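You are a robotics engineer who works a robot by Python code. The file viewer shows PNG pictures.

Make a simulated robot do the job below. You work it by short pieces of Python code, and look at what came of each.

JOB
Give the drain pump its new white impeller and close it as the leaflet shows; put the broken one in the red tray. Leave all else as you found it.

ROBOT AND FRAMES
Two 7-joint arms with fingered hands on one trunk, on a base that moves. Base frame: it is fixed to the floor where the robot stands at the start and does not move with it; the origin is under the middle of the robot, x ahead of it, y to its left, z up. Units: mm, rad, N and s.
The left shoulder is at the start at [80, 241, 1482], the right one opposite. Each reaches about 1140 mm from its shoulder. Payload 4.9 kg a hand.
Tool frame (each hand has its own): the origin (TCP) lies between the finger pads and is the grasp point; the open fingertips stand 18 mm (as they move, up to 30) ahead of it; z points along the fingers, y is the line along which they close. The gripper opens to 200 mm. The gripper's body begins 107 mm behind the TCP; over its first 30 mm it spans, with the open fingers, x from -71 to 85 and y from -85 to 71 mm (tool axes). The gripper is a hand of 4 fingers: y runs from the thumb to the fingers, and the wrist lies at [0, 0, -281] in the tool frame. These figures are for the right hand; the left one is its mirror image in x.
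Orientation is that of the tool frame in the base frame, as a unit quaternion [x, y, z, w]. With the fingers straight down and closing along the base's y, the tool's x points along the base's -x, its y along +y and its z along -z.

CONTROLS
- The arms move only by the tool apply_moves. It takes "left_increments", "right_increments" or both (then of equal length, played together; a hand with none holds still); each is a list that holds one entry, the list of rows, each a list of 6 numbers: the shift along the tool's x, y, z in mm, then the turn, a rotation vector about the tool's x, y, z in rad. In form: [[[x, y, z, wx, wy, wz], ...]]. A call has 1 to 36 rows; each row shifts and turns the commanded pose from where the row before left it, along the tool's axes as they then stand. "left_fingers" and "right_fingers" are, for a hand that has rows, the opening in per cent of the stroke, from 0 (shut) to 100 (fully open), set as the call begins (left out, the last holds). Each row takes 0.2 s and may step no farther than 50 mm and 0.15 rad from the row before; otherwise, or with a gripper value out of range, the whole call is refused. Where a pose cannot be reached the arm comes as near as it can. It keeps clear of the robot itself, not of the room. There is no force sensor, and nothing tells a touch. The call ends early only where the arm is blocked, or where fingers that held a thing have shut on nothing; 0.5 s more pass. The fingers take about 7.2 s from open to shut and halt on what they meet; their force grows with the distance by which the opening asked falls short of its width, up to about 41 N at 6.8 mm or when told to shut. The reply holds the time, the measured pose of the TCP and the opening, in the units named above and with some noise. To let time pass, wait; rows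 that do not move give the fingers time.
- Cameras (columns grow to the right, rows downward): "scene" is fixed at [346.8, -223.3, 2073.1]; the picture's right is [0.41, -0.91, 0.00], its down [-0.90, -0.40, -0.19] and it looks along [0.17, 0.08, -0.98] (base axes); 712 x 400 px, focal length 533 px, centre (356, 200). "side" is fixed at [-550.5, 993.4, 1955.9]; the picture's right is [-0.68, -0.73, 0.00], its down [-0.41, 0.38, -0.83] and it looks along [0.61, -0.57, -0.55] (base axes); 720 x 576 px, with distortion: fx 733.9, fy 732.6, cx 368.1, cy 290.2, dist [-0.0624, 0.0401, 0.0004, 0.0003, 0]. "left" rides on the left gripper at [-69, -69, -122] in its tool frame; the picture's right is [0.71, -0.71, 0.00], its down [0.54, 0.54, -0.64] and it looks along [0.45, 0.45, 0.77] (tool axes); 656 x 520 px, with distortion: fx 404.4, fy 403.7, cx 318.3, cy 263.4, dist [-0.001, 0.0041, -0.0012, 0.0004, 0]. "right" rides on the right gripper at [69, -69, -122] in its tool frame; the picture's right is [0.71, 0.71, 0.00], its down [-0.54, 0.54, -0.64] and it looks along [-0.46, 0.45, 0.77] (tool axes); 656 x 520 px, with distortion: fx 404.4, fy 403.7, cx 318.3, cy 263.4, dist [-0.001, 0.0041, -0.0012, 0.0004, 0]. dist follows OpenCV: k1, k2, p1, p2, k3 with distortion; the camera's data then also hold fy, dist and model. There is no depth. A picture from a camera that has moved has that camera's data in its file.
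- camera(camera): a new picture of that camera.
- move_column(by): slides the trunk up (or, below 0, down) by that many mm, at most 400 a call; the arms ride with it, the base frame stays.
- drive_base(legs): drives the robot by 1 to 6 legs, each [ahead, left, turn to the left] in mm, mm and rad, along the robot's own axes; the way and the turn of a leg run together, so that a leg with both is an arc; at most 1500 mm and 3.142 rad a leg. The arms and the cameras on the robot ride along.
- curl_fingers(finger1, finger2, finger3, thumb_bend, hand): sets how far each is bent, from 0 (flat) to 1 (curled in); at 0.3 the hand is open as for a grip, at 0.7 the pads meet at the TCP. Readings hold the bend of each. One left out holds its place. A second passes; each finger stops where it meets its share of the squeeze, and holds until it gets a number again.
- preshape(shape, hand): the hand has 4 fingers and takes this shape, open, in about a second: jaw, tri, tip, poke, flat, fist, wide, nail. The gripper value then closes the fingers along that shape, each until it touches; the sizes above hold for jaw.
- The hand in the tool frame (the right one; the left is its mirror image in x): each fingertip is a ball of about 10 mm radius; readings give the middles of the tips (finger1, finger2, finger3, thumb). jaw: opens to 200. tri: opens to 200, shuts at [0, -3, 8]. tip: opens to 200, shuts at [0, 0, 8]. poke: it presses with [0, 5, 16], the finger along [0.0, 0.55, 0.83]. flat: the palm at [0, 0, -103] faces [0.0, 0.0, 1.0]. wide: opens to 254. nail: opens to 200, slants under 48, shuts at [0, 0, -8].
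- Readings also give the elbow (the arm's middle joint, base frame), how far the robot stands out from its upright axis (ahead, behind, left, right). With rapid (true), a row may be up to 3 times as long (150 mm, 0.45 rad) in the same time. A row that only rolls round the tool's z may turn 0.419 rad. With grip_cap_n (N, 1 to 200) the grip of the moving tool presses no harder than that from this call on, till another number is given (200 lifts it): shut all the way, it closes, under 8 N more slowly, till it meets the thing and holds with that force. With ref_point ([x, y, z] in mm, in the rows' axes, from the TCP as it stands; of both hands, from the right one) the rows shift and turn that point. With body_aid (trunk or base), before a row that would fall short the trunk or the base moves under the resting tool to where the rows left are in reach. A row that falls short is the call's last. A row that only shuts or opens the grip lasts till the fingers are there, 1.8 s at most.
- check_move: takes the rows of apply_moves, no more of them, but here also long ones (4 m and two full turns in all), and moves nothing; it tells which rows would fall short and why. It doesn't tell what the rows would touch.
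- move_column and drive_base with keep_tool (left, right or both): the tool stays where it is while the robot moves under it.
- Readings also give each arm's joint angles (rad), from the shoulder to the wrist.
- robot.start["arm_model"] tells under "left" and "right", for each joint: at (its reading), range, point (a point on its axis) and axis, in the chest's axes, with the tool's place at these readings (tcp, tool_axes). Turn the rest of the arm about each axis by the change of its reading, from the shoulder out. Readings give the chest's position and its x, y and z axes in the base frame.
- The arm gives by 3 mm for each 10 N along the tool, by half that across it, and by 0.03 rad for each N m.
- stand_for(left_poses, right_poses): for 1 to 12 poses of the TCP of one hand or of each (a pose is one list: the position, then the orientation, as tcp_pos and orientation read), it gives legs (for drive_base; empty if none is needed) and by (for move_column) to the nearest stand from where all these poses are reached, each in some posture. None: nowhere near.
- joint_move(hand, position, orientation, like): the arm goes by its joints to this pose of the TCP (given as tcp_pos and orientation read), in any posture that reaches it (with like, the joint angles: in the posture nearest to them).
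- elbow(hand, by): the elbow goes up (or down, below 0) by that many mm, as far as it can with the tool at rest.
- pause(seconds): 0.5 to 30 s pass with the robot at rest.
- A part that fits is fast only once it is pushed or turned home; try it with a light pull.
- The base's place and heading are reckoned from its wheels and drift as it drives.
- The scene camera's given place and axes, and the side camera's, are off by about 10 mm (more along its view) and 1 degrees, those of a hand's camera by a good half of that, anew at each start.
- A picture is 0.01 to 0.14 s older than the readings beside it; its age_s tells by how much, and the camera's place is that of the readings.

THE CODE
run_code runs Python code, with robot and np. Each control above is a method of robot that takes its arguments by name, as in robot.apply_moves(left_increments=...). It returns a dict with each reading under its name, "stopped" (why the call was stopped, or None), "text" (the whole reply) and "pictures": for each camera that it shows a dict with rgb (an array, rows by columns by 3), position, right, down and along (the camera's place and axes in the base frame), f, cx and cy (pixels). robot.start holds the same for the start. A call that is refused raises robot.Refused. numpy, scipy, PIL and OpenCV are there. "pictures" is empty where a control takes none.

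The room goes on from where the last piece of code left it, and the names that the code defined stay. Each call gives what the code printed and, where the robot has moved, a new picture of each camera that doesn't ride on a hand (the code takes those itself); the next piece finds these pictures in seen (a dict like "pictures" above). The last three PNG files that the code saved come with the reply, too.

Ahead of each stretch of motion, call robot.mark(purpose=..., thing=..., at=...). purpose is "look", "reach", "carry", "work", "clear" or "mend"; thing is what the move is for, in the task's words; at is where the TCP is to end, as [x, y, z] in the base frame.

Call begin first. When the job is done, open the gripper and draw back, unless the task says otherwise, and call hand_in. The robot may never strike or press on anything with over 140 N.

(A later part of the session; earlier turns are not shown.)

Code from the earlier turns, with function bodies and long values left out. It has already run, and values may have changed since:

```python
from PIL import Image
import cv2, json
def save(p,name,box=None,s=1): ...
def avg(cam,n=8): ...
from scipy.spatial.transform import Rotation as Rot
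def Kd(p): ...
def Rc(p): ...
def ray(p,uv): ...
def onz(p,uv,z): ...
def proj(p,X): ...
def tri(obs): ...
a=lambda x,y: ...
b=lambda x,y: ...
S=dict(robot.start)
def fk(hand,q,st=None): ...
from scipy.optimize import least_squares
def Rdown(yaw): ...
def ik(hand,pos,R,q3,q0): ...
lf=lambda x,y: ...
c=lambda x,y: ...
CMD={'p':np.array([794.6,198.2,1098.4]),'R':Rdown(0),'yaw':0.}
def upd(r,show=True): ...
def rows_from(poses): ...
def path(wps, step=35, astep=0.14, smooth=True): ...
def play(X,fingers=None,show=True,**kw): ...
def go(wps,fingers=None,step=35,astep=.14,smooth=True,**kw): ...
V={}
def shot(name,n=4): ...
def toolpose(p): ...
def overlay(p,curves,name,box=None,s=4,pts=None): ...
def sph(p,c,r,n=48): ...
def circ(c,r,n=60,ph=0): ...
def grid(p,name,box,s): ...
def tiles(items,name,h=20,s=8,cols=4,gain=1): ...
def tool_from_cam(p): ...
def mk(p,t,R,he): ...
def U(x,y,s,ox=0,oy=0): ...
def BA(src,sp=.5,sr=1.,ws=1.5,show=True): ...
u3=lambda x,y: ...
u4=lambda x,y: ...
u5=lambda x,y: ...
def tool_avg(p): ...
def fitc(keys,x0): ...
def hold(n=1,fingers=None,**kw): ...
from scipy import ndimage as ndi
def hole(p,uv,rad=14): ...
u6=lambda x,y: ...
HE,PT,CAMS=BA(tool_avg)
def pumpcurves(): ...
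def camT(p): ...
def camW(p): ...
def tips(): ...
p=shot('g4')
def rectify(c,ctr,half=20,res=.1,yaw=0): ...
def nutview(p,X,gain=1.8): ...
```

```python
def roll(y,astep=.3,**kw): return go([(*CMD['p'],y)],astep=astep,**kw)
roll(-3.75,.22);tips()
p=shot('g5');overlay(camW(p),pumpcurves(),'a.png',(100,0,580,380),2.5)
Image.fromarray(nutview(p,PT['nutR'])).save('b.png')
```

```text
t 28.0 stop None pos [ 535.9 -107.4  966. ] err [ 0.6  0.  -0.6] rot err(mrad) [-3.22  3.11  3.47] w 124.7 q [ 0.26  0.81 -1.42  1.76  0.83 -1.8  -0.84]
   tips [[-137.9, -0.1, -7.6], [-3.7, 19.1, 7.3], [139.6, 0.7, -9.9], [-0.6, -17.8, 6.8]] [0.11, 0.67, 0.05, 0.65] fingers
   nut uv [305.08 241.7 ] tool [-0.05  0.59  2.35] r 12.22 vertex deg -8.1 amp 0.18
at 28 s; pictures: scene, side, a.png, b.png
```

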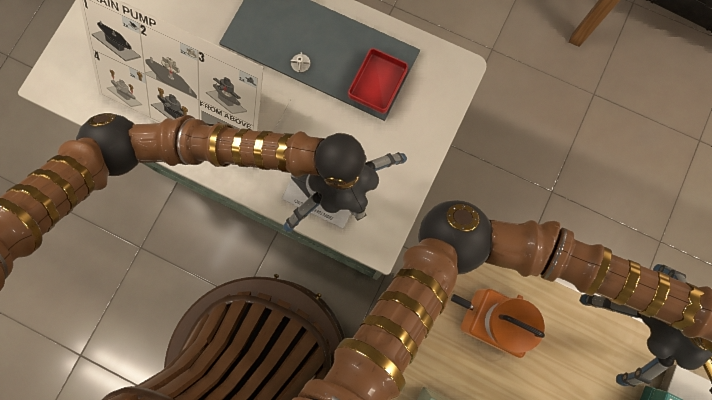

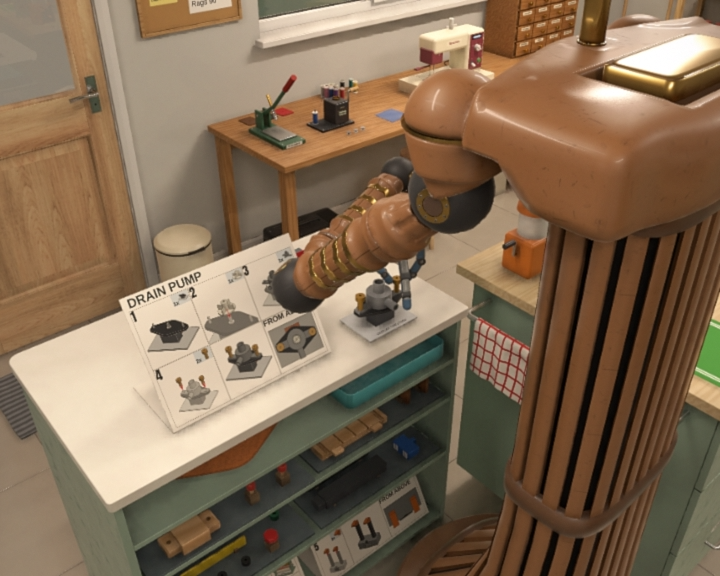

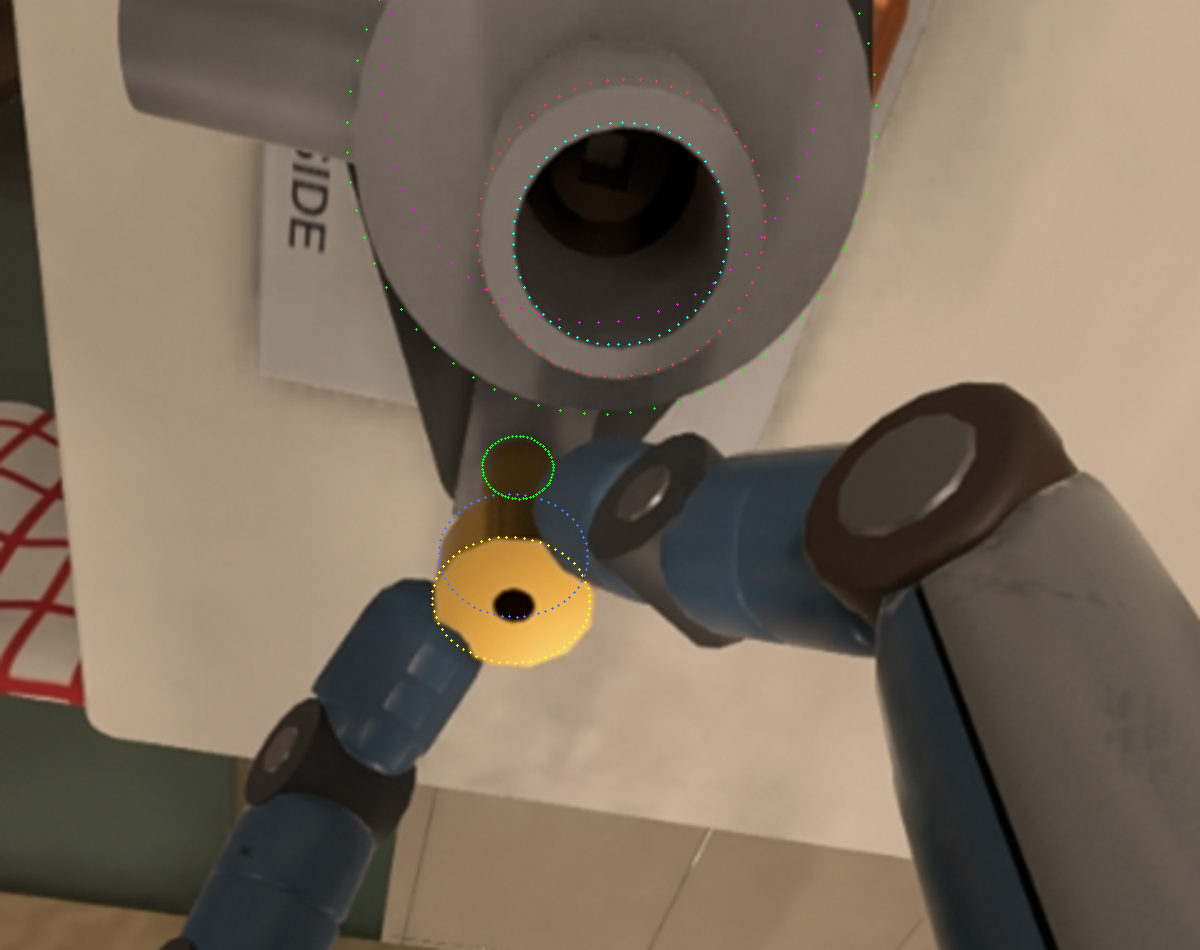

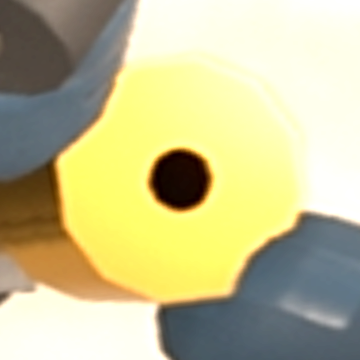

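```python
def edgepts(c,C,ctr,rng=4,chan=None,thr=3):
    g=ndi.gaussian_filter(c['rgb'].astype(float).mean(2),.6);uv=proj(c,C);n=proj(c,C+(C-ctr)*.01)-uv;n/=np.linalg.norm(n,axis=1)[:,None]
    s=np.arange(-rng,rng+.01,.1);out=[]
    for u,d in zip(uv,n):
        if not(rng<u[0]<655-rng and rng<u[1]<519-rng): continue
        pr=ndi.map_coordinates(g,[u[1]+s*d[1],u[0]+s*d[0]],order=3,prefilter=False);gr=np.gradient(pr,.1)
        if chan is None: gr=abs(gr)
        else: gr=gr*chan
        i=gr.argmax()
        if gr[i]>thr and 0<i<len(s)-1: out.append(u+s[i]*d)
    return np.array(out)
def onzs(c,us,z):
    K,d=Kd(c);x=cv2.undistortPoints(np.array(us,float)[:,None],K,d)[:,0];v=np.c_[x,np.ones(len(x))]@Rc(c).T;o=c['position'];return o+v*((z-o[2])/v[:,2])[:,None]
def fitcirc(c,ctr,r,rng=5,chan=None,fixr=False,thr=2):
    ctr=np.array(ctr,float)
    for it in range(2):
        us=edgepts(c,circ(ctr,r,72),ctr,rng if it==0 else 2,chan,thr);X=onzs(c,us,ctr[2])[:,:2];r0=r
        x=least_squares(lambda x:np.r_[np.linalg.norm(X-x[:2],axis=1)-(r0 if fixr else x[2]),1e-3*(x[2]-r0)],[*ctr[:2],r],loss='soft_l1',f_scale=.1).x;ctr[:2]=x[:2];r=x[2]
    return ctr,r,len(us)
INL=np.array([*((PT['nutR']+PT['nutL'])/2)[:2],978.0])
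def nutz(p,key,zg):
    c=camW(p);ctr,r,n=fitcirc(c,INL,11,6,1);c['position']=c['position']+(INL-ctr)
    X=np.array([*PT[key][:2],zg]);u=hole(p,proj(c,X)[0]);o,v=ray(c,u);s=((X-o)[:2]@v[:2])/(v[:2]@v[:2]);Y=o+s*v
    print('   inlet off',(ctr-INL)[:2],'r %.2f'%r,n,'nut z %.2f'%Y[2],'miss',(Y-X)[:2]);return Y[2]
for k in ['v6','g1','g3','g4','g5']: nutz(V[k],'nutR',964)
def pinch(b2,bt=None,show=False):
    upd(robot.curl_fingers(finger2=b2,thumb_bend=b2 if bt is None else bt,hand='left'),show);tips()
pinch(.635,.63)
roll(-5.75,.4);tips();p=shot('g6');nutz(p,'nutR',964);im=[nutview(p,PT['nutR'])]
save(p,'b.png',(60,80,460,380),3)
```

```text
inlet off [ 0.16 -0.52] r 11.18 72 nut z 964.32 miss [0.02 0.2 ]
   inlet off [1.77 0.38] r 11.12 72 nut z 964.47 miss [0.06 0.67]
   inlet off [-0.31  0.6 ] r 11.21 72 nut z 964.32 miss [0.02 0.25]
   inlet off [1.17 0.47] r 11.20 72 nut z 964.21 miss [-0.16  0.34]
   inlet off [ 0.59 -0.64] r 11.20 72 nut z 963.45 miss [-0.07 -0.01]
   tips [[-139.8, 0.7, -9.5], [-1.4, 27.5, 7.4], [139.6, 0.7, -9.9], [-0.5, -27.1, 7.9]] [0.04, 0.63, 0.05, 0.63] fingers
t 31.0 stop None pos [ 534.9 -108.4  967.6] err [-0.4 -1.   1. ] rot err(mrad) [ 3.86  1.05 -4.89] w 128.6 q [ 0.26  1.13 -1.7   1.76  1.1  -1.54 -2.64]
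   tips [[-139.8, 0.7, -9.5], [-1.4, 27.5, 7.4], [139.6, 0.7, -9.9], [0.7, -28.7, 8.0]] [0.03, 0.63, 0.05, 0.63] fingers
   inlet off [0.88 0.52] r 11.17 72 nut z 964.69 miss [0.04 0.11]
   nut uv [304.65 239.83] tool [-0.02  0.91  3.87] r 12.17 vertex deg -7.9 amp 0.16
at 31 s; pictures: scene, side, b.png
```

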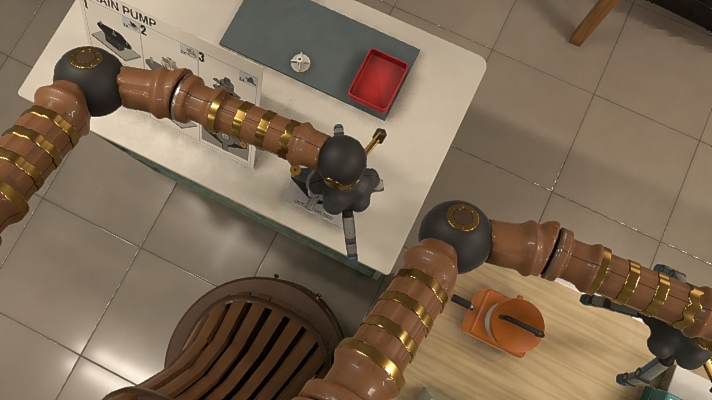

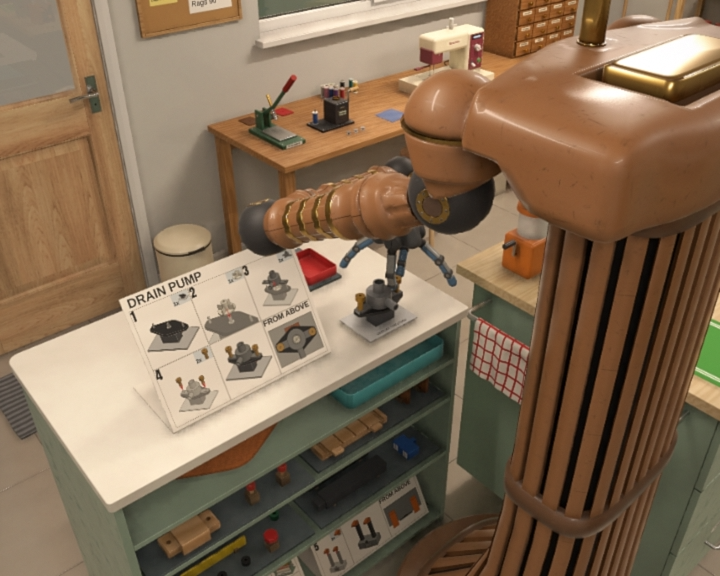

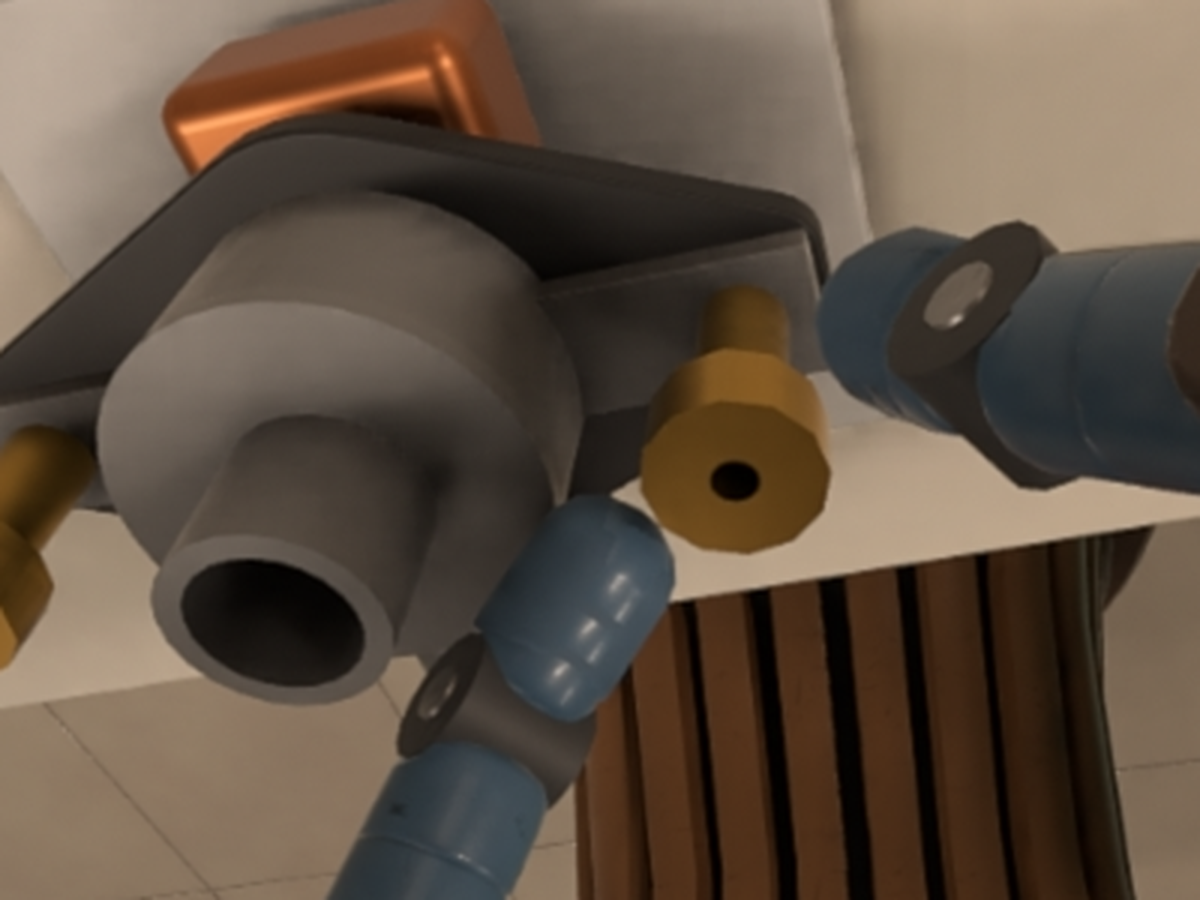

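```python
YA,YB=-5.75,-3.75
pinch(.73);p=shot('tmp',1);im=[nutview(p,PT['nutR']+[0,0,.5])]
go([(535.3,-107.4,967.4,YB)],astep=.14*2.2) if False else None
def turn(y,dz=0,astep=.3,dxy=(0,0),**kw):
    # a roll with a small rise; pure rolls may be longer, so the shift rides on the short end rows
    y0=CMD['yaw'];p0=CMD['p'].copy();d=np.array([*dxy,dz],float);sg=np.sign(y-y0);e=.14
    n=int(np.ceil((abs(y-y0)-2*e)/astep));ys=np.linspace(y0+sg*e,y-sg*e,n+1)
    return play([np.r_[p0+d/2,a] for a in ys]+[np.r_[p0+d,y]],**kw)
turn(YB,.8);tips();p=shot('tmp',1);nutz(p,'nutR',965);im.append(nutview(p,PT['nutR']+[0,0,1],1))
pinch(.645,.64);turn(YA,0,.4);p=shot('tmp',2);nutz(p,'nutR',965);im.append(nutview(p,PT['nutR']+[0,0,1]))
Image.fromarray(np.hstack(im)).save('a.png');save(p,'b.png',(60,80,460,380),3)
```

```text
tips [[-139.8, 0.7, -9.5], [0.0, 22.5, 12.4], [139.6, 0.7, -9.9], [-0.4, -15.3, 10.4]] [0.03, 0.63, 0.05, 0.7] fingers
   nut uv [297.78 239.61] tool [-0.78  4.12  6.34] r 12.16 vertex deg -6.6 amp 0.15
t 34.5 stop None pos [ 535.7 -105.   968.6] err [0.4 2.4 1.2] rot err(mrad) [2.51 1.31 5.38] w 125.9 q [ 0.26  0.82 -1.42  1.76  0.83 -1.81 -0.83]
   tips [[-139.8, 0.7, -9.5], [-3.8, 28.2, 14.3], [139.6, 0.7, -9.9], [-0.2, -9.3, 7.7]] [0.03, 0.61, 0.05, 0.69] fingers
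   inlet off [-0.72 -3.13] r 11.23 72 nut z 962.96 miss [-6.44 -0.26]
   nut uv [325.6  228.77] tool [ 1.88 -8.51  3.69] r 11.51 vertex deg -5.1 amp 0.54
   tips [[-139.8, 0.7, -9.5], [0.3, 27.0, 10.0], [139.6, 0.7, -9.9], [-0.1, -24.7, 7.6]] [0.03, 0.63, 0.05, 0.64] fingers
t 38.5 stop None pos [ 535.4 -108.   966.4] err [ 0.1 -0.6 -1. ] rot err(mrad) [ 1.05 -3.86  0.9 ] w 128.1 q [ 0.26  1.12 -1.7   1.76  1.1  -1.53 -2.64]
   inlet off [-0.62 -2.52] r 11.15 72 nut z 972.68 miss [-0.23 -0.86]
   nut uv [314.89 256.1 ] tool [7.51 2.91 2.21] r 12.15 vertex deg -0.1 amp 0.16
at 39 s; pictures: scene, side, a.png, b.png
```

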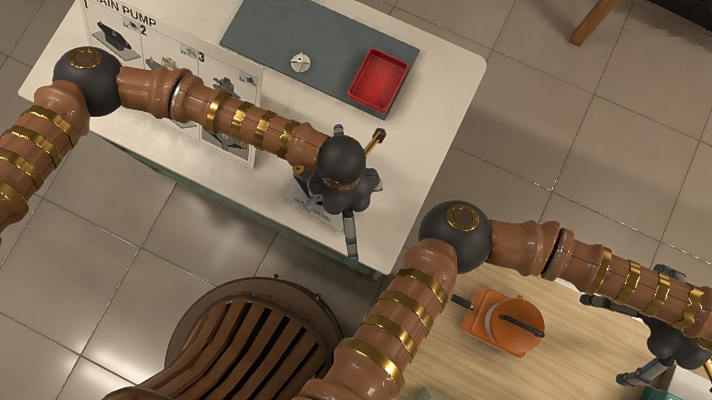

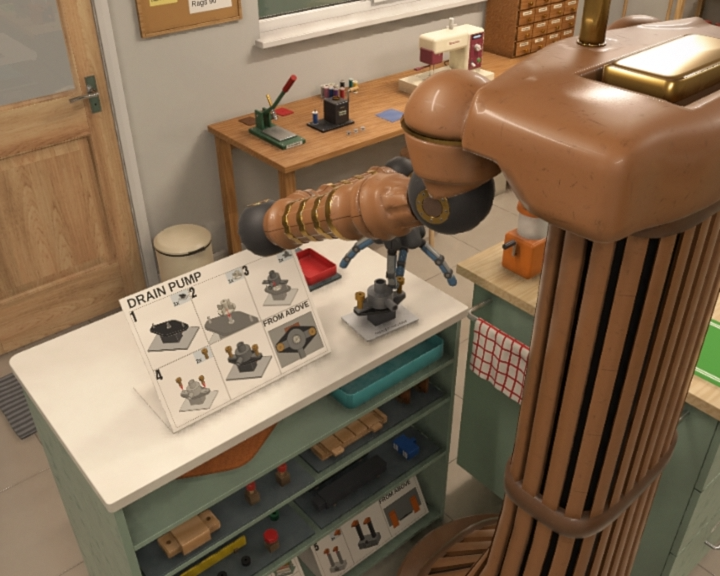

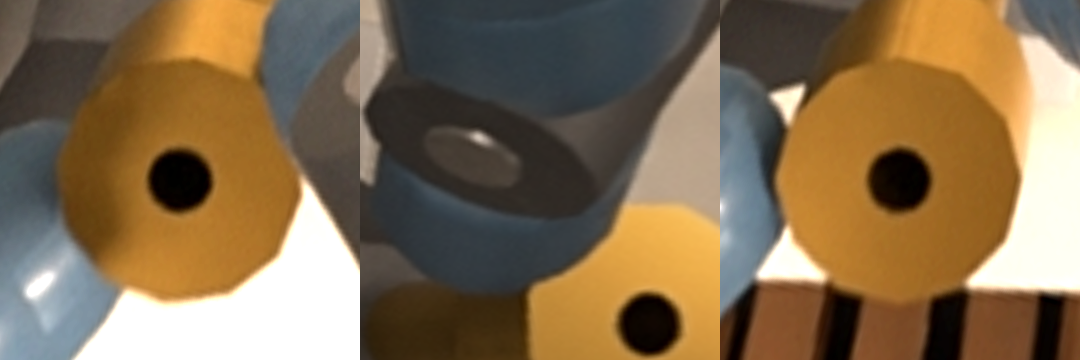

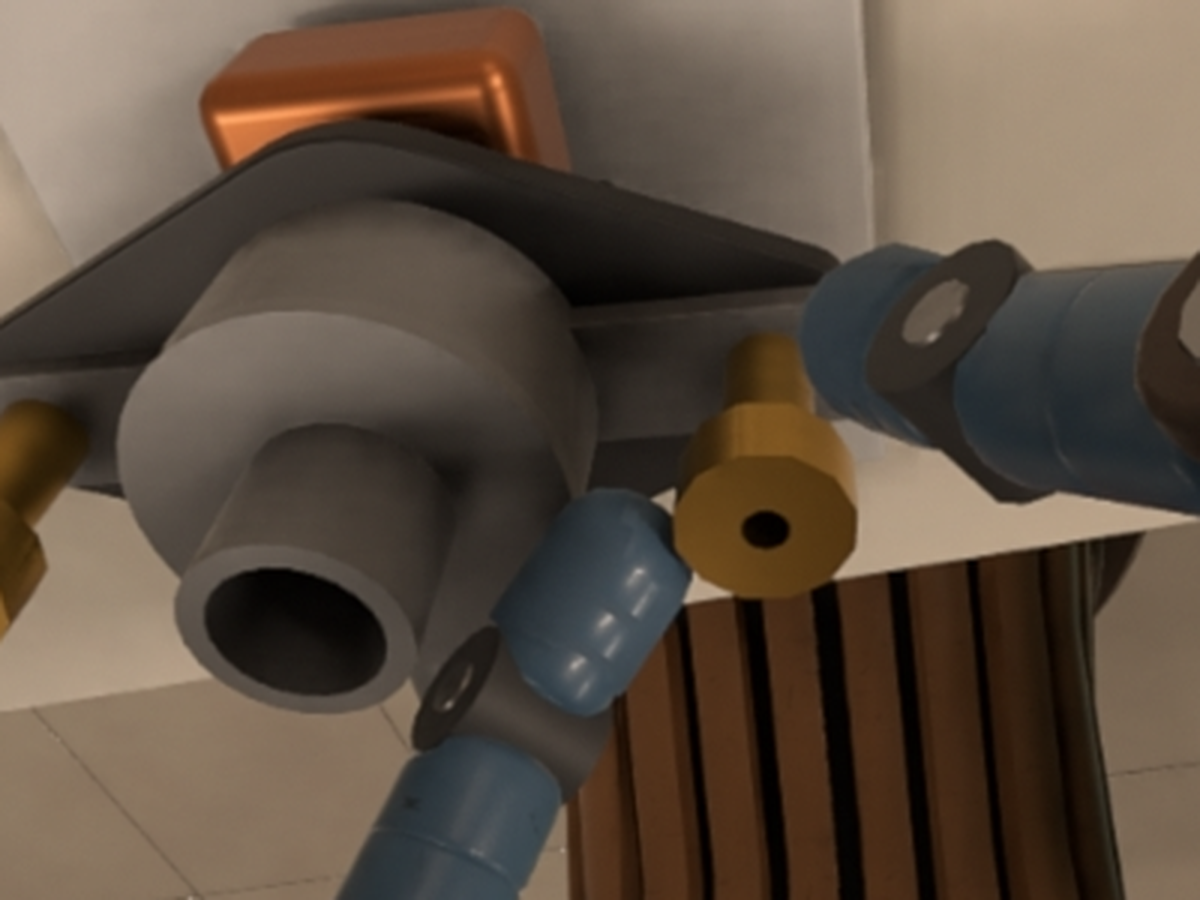

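```python
V['g7']=V['tmp']
ims=[]
for k in ['v6','g4','g6','g7']:
    c=camW(V[k]);ctr,r,n=fitcirc(c,INL,11.2,12,1);print(k,ctr,r,n)
    ims.append(rectify(c,[*ctr[:2],913],85,.25))
Image.fromarray(np.vstack([np.hstack(ims[:2]),np.hstack(ims[2:])])).save('a.png')
```

```text
v6 [535.25 -47.65 978.  ] 12.883192680063713 50
g4 [537.87 -47.86 978.  ] 11.201214525203897 72
g6 [537.58 -47.8  978.  ] 11.177707894892933 72
g7 [536.06 -50.85 978.  ] 11.154368892404154 72
at 39 s; pictures: a.png
```

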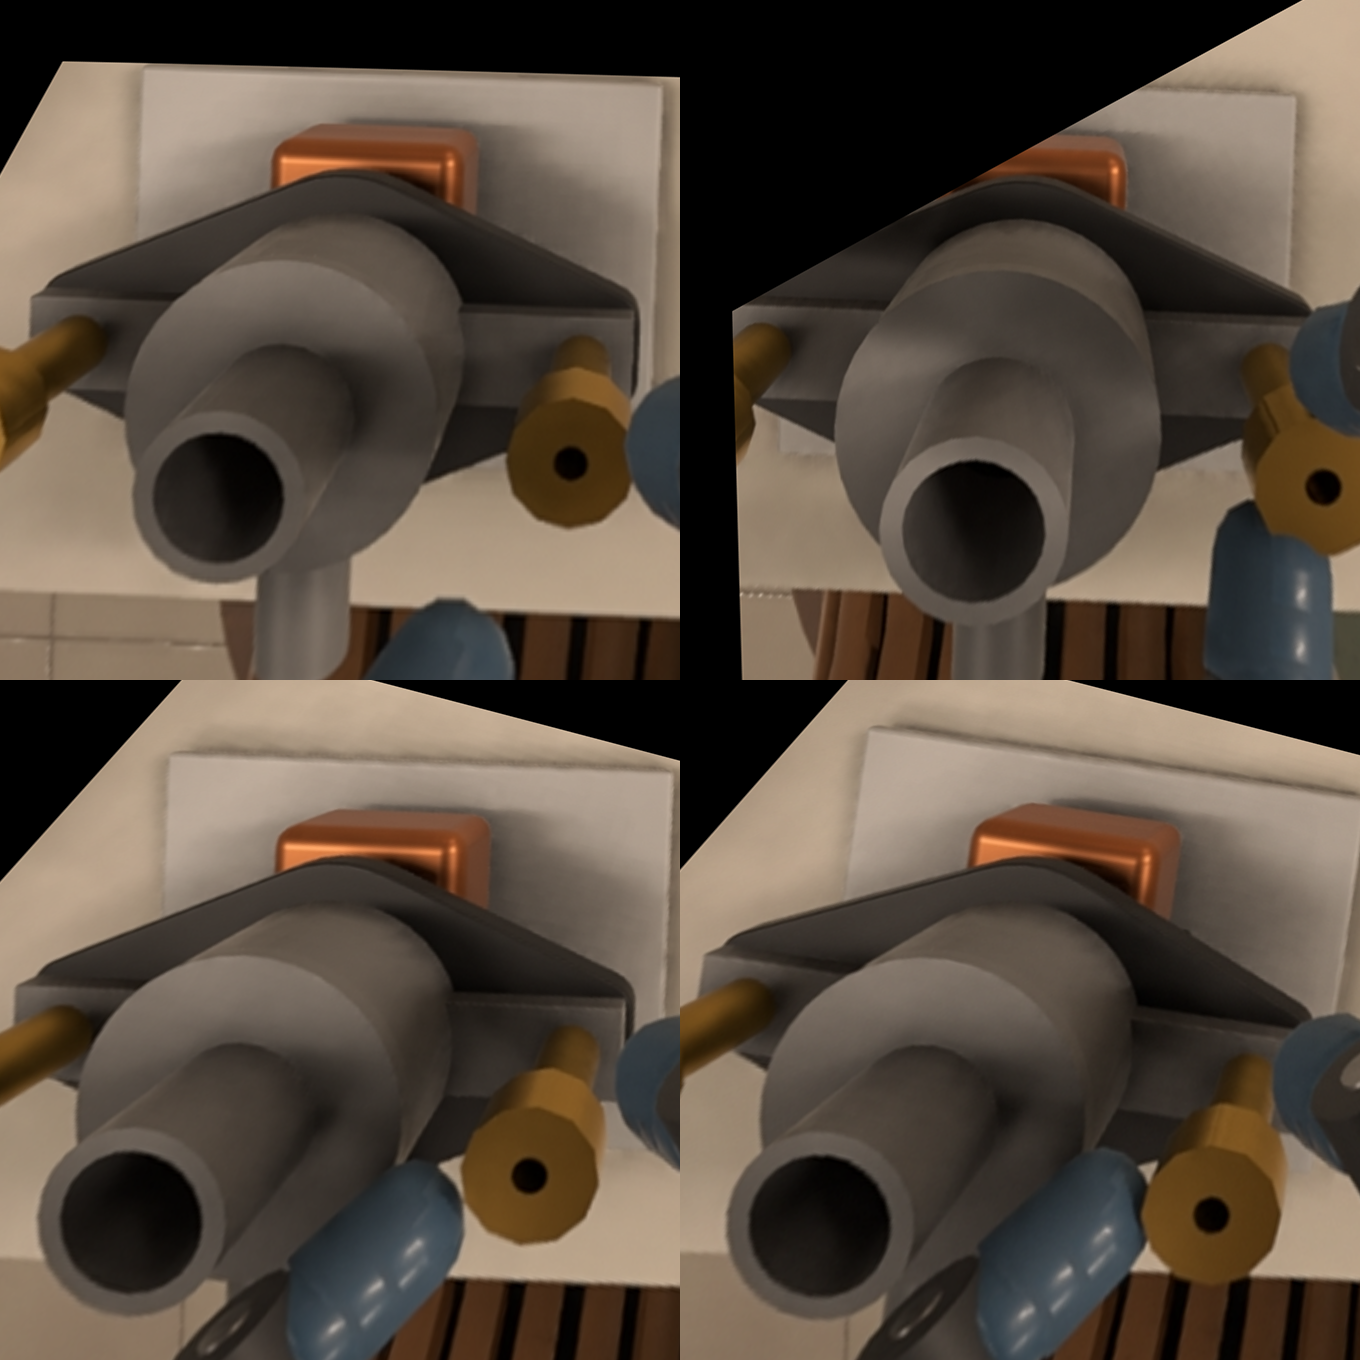

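```python
def Rz(a): return Rot.from_euler('z',a).as_matrix()
PUMP={'c':np.array([536.06,-50.85]),'h':np.radians(-8.3)}
def pw(a,b,z,P=None):
    P=P or PUMP;return np.r_[P['c'],0]+Rz(P['h'])@np.array([a,b,z],float)
def deckedges(c,P,rng=5):
    out={}
    for sb in (1,-1):
        C=np.array([pw(38.7+(13.2-38.7)*s,sb*(14+55*s),913,P) for s in np.linspace(.08,.88,40)])
        nrm=Rz(P['h'])@np.array([55,sb*25.5,0])
        us=edgepts(c,C,C-nrm,rng,1,6)
        if len(us)>8: out[sb]=onzs(c,us,913)[:,:2]
    return out
for k in ['v6','g1','g4','g6']:
    c=camW(V[k]);ctr,r,n=fitcirc(c,INL,11.2,6,1);P={'c':ctr[:2],'h':np.radians(-2.05)}
    for sb,X in deckedges(c,P).items():
        Y=(X-P['c'])@Rz(P['h'])[:2,:2];f=least_squares(lambda x:Y[:,0]-x[0]-x[1]*(abs(Y[:,1])-40),[26,-.46],loss='soft_l1',f_scale=.1);print(k,sb,len(X),f.x.round(4).tolist(),np.median(abs(f.fun)))
```

```text
v6 1 40 [26.2933, -0.4273] 0.019703904461025656
v6 -1 34 [26.9833, -0.4386] 0.03732304249009477
g1 1 40 [26.0858, -0.4293] 0.040018297674129455
g1 -1 34 [26.4264, -0.4372] 0.03567223898063121
g4 -1 38 [26.5845, -0.4303] 0.07923424296241469
g6 1 40 [26.1518, -0.4283] 0.017404646668238932
g6 -1 33 [26.9077, -0.4382] 0.03338400362636751
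at 39 s; pictures: none, as the robot has not moved
```

```python
def track(p,update=True,rng=6):
    c=camW(p);P=dict(PUMP);ctr,r,n=fitcirc(c,np.r_[P['c'],978],11.2,rng,1);P['c']=ctr[:2];res=None
    for rg in (8,3):
        D=deckedges(c,P,rg)
        if not D: break
        X=np.vstack(list(D.values()))
        def f(x):
            Y=(X-P['c'])@Rz(x[0]+.0042)[:2,:2];return np.r_[Y[:,0]-x[1]+.433*(abs(Y[:,1])-40),(x[1]-26.45)*.3]
        res=least_squares(f,[P['h'],26.45],loss='soft_l1',f_scale=.1);P['h']=res.x[0]
    print('   pump',P['c'],'h %.2f'%np.degrees(P['h']),'r %.2f'%r,n,None if res is None else (len(X),round(res.x[1],2),round(np.median(abs(res.fun)),2)))
    if update and abs(r-11.2)<.3: PUMP.update(P)
    return c,P
def nutz(p,sb,zg,update=True):
    c,P=track(p,update);X=pw(0,sb*59.85,zg,P);u=hole(p,proj(c,X)[0]);o,v=ray(c,u);s=((X-o)[:2]@v[:2])/(v[:2]@v[:2]);Y=o+s*v
    t,R=c['T'];print('   nut',Y,'miss',(Y-X)[:2],'in tool',R.T@(Y-t));return Y,Y-t
keep=dict(PUMP);PUMP.update(c=INL[:2].copy(),h=np.radians(-2.05))
for k in ['v6','g1','g3','g6']: nutz(V[k],-1,964,False)
PUMP.update(keep);Y,d=nutz(V['g7'],-1,965)
YM=PUMP['h']-np.radians(270)
go([(Y[0]-.2,Y[1]+.4,Y[2]+4.5,YM-.95)],step=3)
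pinch(.68);p=shot('tmp',2);Y,d=nutz(p,-1,965);im=[nutview(p,Y)];save(p,'b.png',(60,80,460,380),3)
```

```text
pump [536.86 -48.84] h -1.87 r 11.18 72 (72, np.float64(26.61), np.float64(0.14))
   nut [ 534.92 -108.47  964.63] miss [0.02 0.19] in tool [-1.41  0.29 33.76]
   pump [538.47 -47.95] h -2.10 r 11.12 72 (72, np.float64(26.25), np.float64(0.08))
   nut [ 536.34 -107.07  964.4 ] miss [0.06 0.69] in tool [ 0.2  -0.68  2.37]
   pump [536.39 -47.72] h -1.95 r 11.21 72 (72, np.float64(26.63), np.float64(0.14))
   nut [ 534.37 -107.28  964.44] miss [0.02 0.26] in tool [0.08 0.2  2.59]
   pump [537.58 -47.8 ] h -1.80 r 11.17 72 (72, np.float64(26.5), np.float64(0.15))
   nut [ 535.71 -107.57  965.02] miss [0.02 0.05] in tool [-0.6   0.27  2.72]
   pump [536.07 -50.85] h -8.12 r 11.16 72 (74, np.float64(26.54), np.float64(0.14))
   nut [ 527.69 -109.86  964.94] miss [0.07 0.24] in tool [7.47 2.87 2.14]
t 39.8 stop None pos [ 528.1 -108.1  969.1] err [ 0.61  1.36 -0.34] rot err(mrad) [ 2.42 -1.47 -0.84] w 128.1 q [ 0.26  1.13 -1.71  1.77  1.11 -1.54 -2.68]
   tips [[-139.8, 0.7, -9.5], [1.2, 22.7, 11.8], [139.6, 0.7, -9.9], [-0.4, -15.1, 9.1]] [0.03, 0.63, 0.05, 0.68] fingers
   pump [534.55 -49.78] h -8.24 r 11.23 72 (72, np.float64(26.72), np.float64(0.19))
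   nut [ 525.94 -109.09  965.18] miss [-0.03 -0.08] in tool [1.65 4.24 5.69]
   nut uv [302.01 244.24] tool [1.65 4.24 5.69] r 12.11 vertex deg 3.4 amp 0.14
at 41 s; pictures: scene, side, b.png
```

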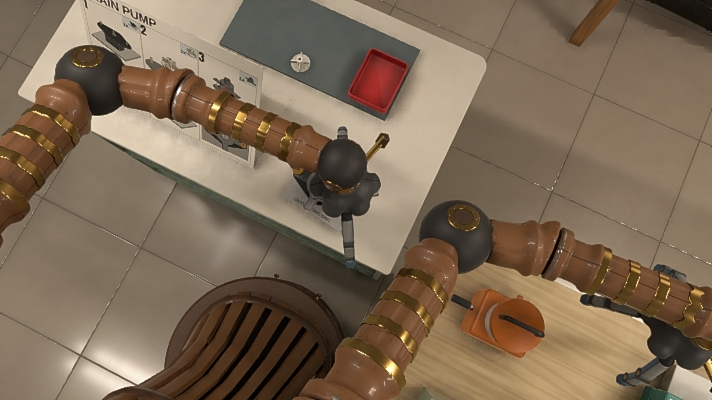

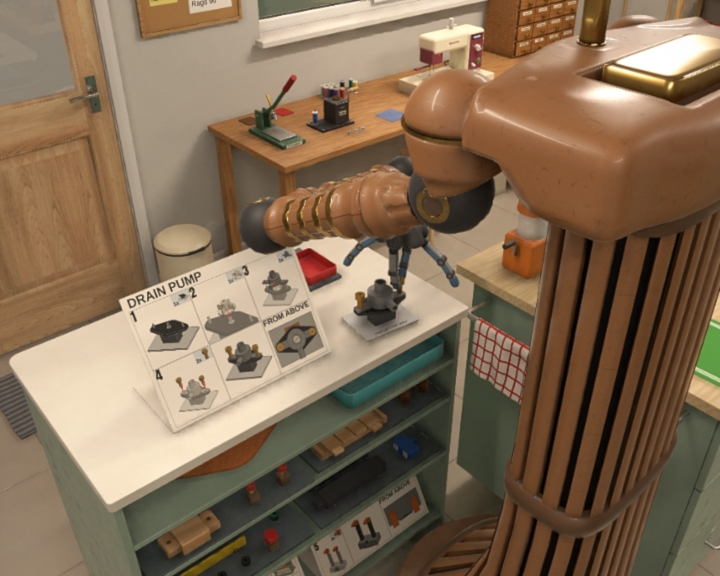

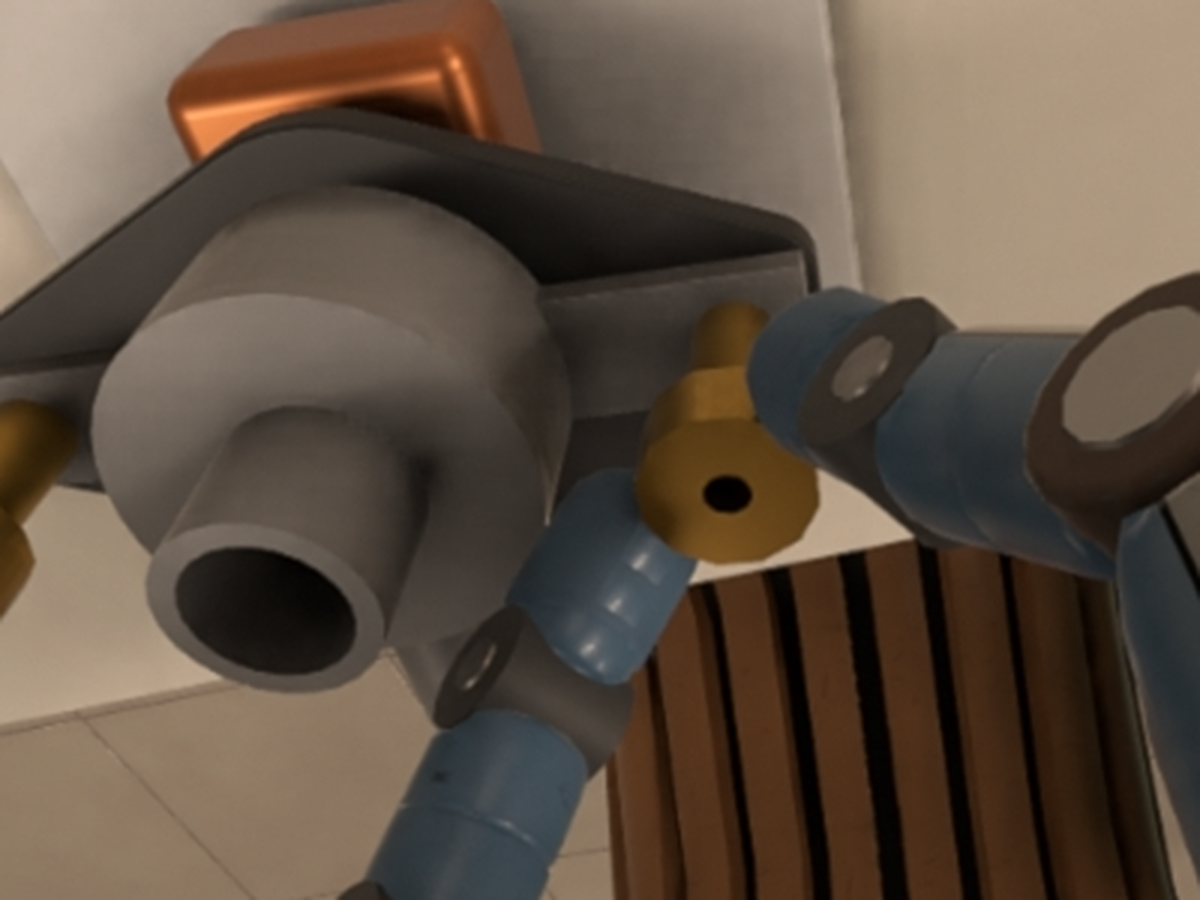

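```python
def orbit(y,off,dz=0,astep=.145,**kw):
    y0=CMD['yaw'];ax=CMD['p']+Rdown(y0)@np.r_[off,0];n=int(np.ceil(abs(y-y0)/astep))
    return play([np.r_[ax-Rdown(y0+(y-y0)*s)@np.r_[off,0]+[0,0,dz*s],y0+(y-y0)*s] for s in np.linspace(0,1,n+1)[1:]],**kw),ax
r,ax=orbit(YM+1.0,[1.0,3.8],.6);tips();p=shot('tmp',2);im.append(nutview(p,Y+[0,0,.5],1))
pinch(.635,.63)
X=[np.r_[ax+[0,0,-.6],YM+.86]]+[np.r_[ax+[0,0,-.6],a] for a in np.linspace(YM+.86,YM-.95,6)[1:]]
play(X);tips();p=shot('tmp',2);Y,d=nutz(p,-1,965.5);im.append(nutview(p,Y));save(p,'b.png',(60,80,460,380),3)
Image.fromarray(np.hstack(im)).save('a.png')
```

```text
t 44.2 stop None pos [ 526.3 -102.1  970.7] err [-0.27  0.92  0.66] rot err(mrad) [-4.23  5.84 -2.54] w 126.9 q [ 0.28  0.82 -1.44  1.79  0.84 -1.81 -0.92]
   tips [[-139.8, 0.7, -9.5], [3.9, 24.5, 13.5], [139.6, 0.7, -9.9], [-0.2, -13.4, 8.2]] [0.03, 0.62, 0.05, 0.68] fingers
   nut uv [303.47 250.18] tool [3.77 5.6  5.03] r 12.21 vertex deg 4.8 amp 0.15
   tips [[-139.8, 0.7, -9.5], [0.6, 30.7, 11.5], [139.6, 0.7, -9.9], [0.5, -26.1, 7.9]] [0.03, 0.61, 0.05, 0.63] fingers
t 47.3 stop None pos [ 523.3 -105.4  967.6] err [-1.55  1.15 -1.24] rot err(mrad) [ 1.47  2.42 -4.73] w 128.6 q [ 0.26  1.14 -1.73  1.78  1.11 -1.52 -2.67]
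   tips [[-139.8, 0.7, -9.5], [0.3, 28.3, 8.2], [139.6, 0.7, -9.9], [0.1, -28.1, 7.9]] [0.03, 0.63, 0.05, 0.63] fingers
   pump [533.88 -49.5 ] h -8.77 r 11.22 72 (70, np.float64(26.5), np.float64(0.17))
   nut [ 524.72 -108.73  965.6 ] miss [-0.03 -0.08] in tool [-0.29 -2.53  2.74]
   nut uv [310.35 236.06] tool [-0.29 -2.53  2.74] r 12.08 vertex deg 4.6 amp 0.15
at 47 s; pictures: scene, side, b.png, a.png
```

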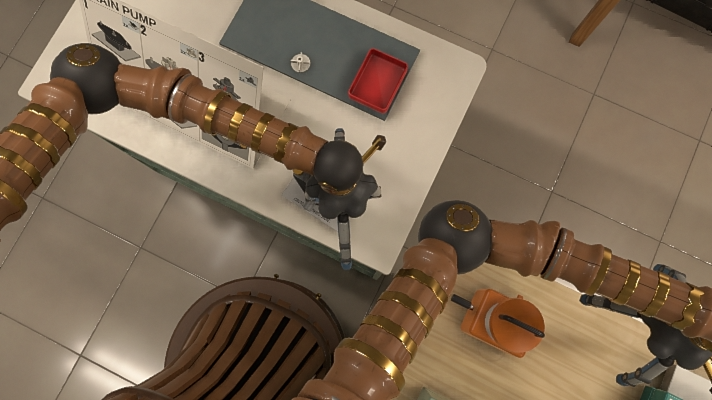

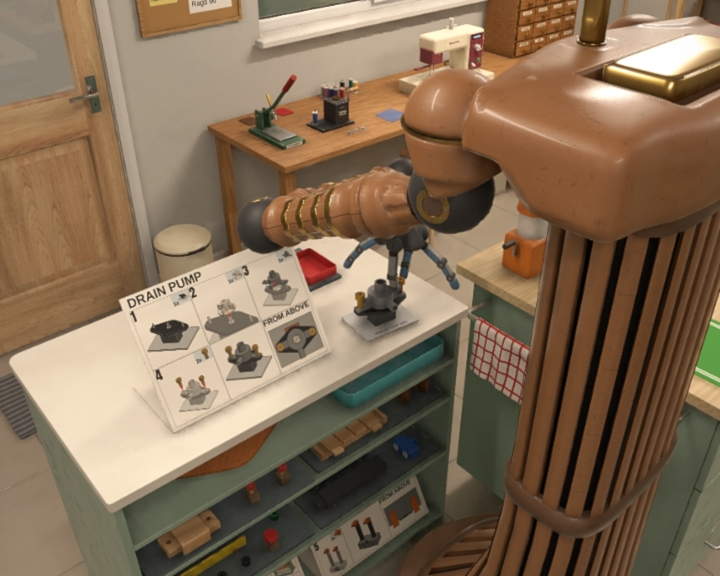

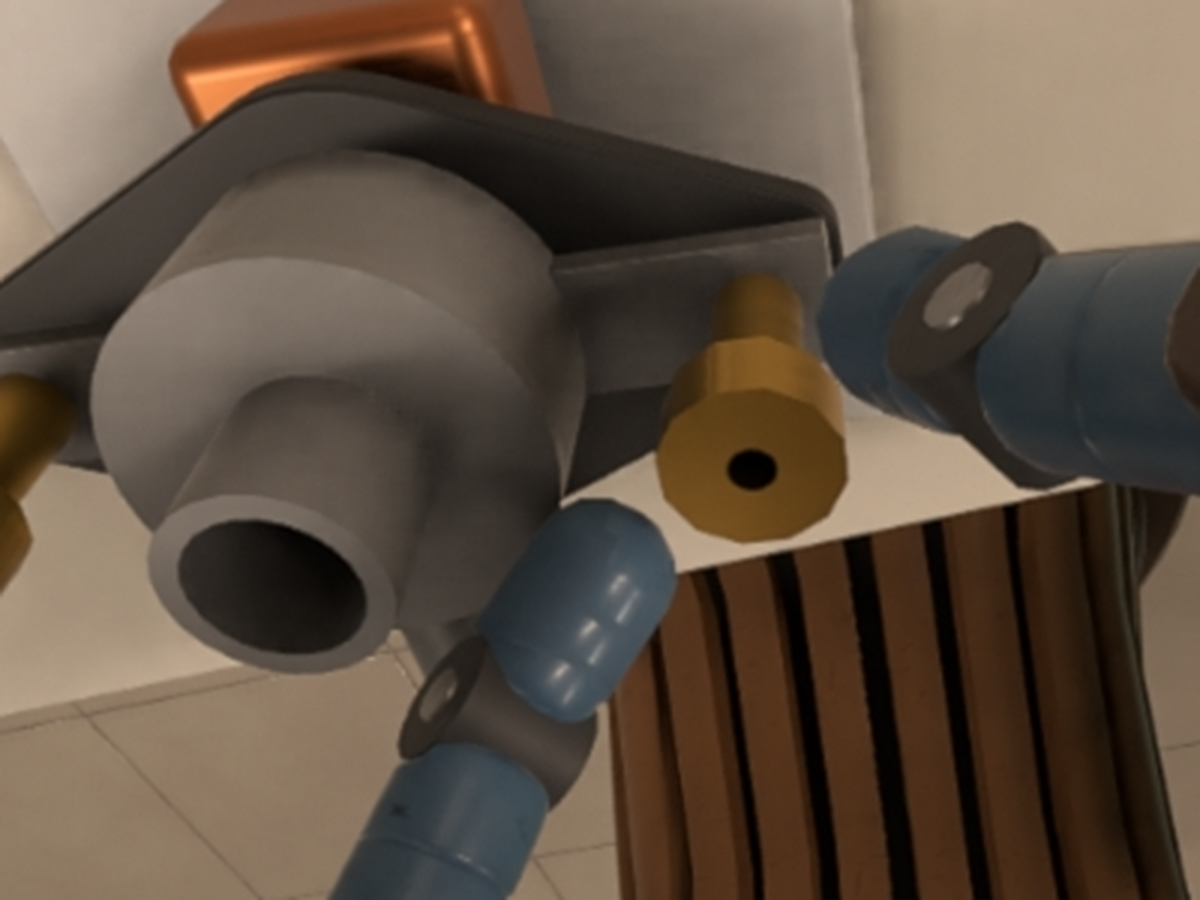

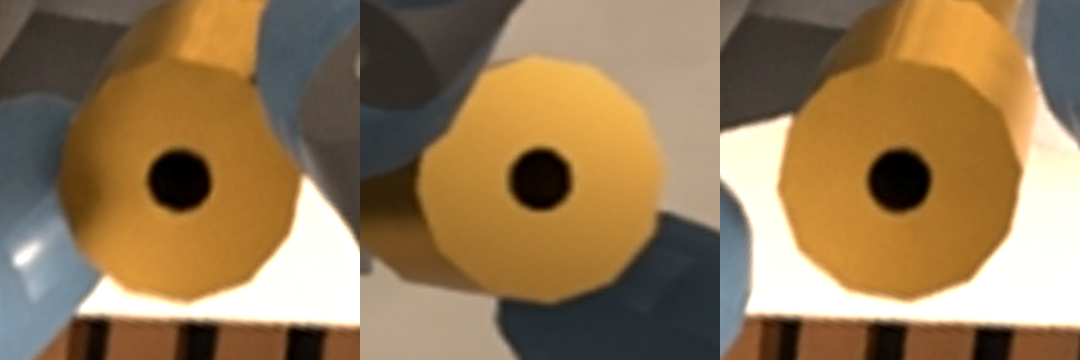

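```python
def stroke_out(sb,Y,dz=.6,bt=.66,b2=.68,lo=-.95,hi=1.0,back=True):
    pinch(b2,bt);p=shot('tmp',1);nutview(p,Y)
    turn(YM+hi,dz,.3);tips();p=shot('end',1);nutview(p,Y+[0,0,dz],1)
    if not back: return Y
    pinch(.635,.63)
    turn(YM+lo,0,.4);p=shot('tmp',2);Y,d=nutz(p,sb,Y[2]+dz);nutview(p,Y)
    return Y
go([(Y[0]+.3,Y[1]-.3,Y[2]+3.8,CMD['yaw'])],step=3)
Y=stroke_out(-1,Y)
save(V['tmp'],'b.png',(60,80,460,380),3);save(V['end'],'a.png',(160,80,460,380),3)
```

```text
t 47.8 stop None pos [ 525.2 -108.7  967.6] err [ 0.18  0.33 -1.8 ] rot err(mrad) [ 2.94  4.83 -4.73] w 128.6 q [ 0.26  1.14 -1.72  1.78  1.11 -1.52 -2.67]
   tips [[-139.8, 0.7, -9.5], [0.5, 20.2, 11.2], [139.6, 0.7, -9.9], [0.1, -20.3, 9.1]] [0.03, 0.65, 0.05, 0.66] fingers
   nut uv [304.03 238.87] tool [-0.41  0.86  4.08] r 12.13 vertex deg 4.1 amp 0.15
t 51.1 stop None pos [ 526.3 -109.3  969.9] err [ 1.28 -0.27 -0.1 ] rot err(mrad) [0.   0.   3.78] w 126.8 q [ 0.27  0.83 -1.45  1.78  0.84 -1.8  -0.9 ]
   tips [[-139.8, 0.7, -9.5], [-2.3, 19.2, 10.2], [139.6, 0.7, -9.9], [0.1, -19.9, 5.8]] [0.03, 0.66, 0.05, 0.65] fingers
   nut uv [306.99 239.27] tool [0.41 0.06 3.84] r 12.16 vertex deg 8.2 amp 0.16
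   tips [[-139.8, 0.7, -9.5], [0.4, 27.7, 8.8], [139.6, 0.7, -9.9], [0.3, -27.4, 8.0]] [0.03, 0.63, 0.05, 0.63] fingers
t 54.0 stop None pos [ 525.6 -108.3  969.7] err [ 0.58  0.73 -0.3 ] rot err(mrad) [ 2.94  4.83 -2.78] w 128.7 q [ 0.26  1.14 -1.72  1.78  1.12 -1.52 -2.67]
   pump [534.58 -49.14] h -8.80 r 11.25 72 (72, np.float64(26.7), np.float64(0.19))
   nut [ 525.32 -108.54  965.79] miss [-0.1  -0.26] in tool [-0.18  0.46  4.47]
   nut uv [305.23 238.  ] tool [-0.18  0.46  4.47] r 12.12 vertex deg 8.7 amp 0.17
at 54 s; pictures: scene, side, b.png, a.png
```

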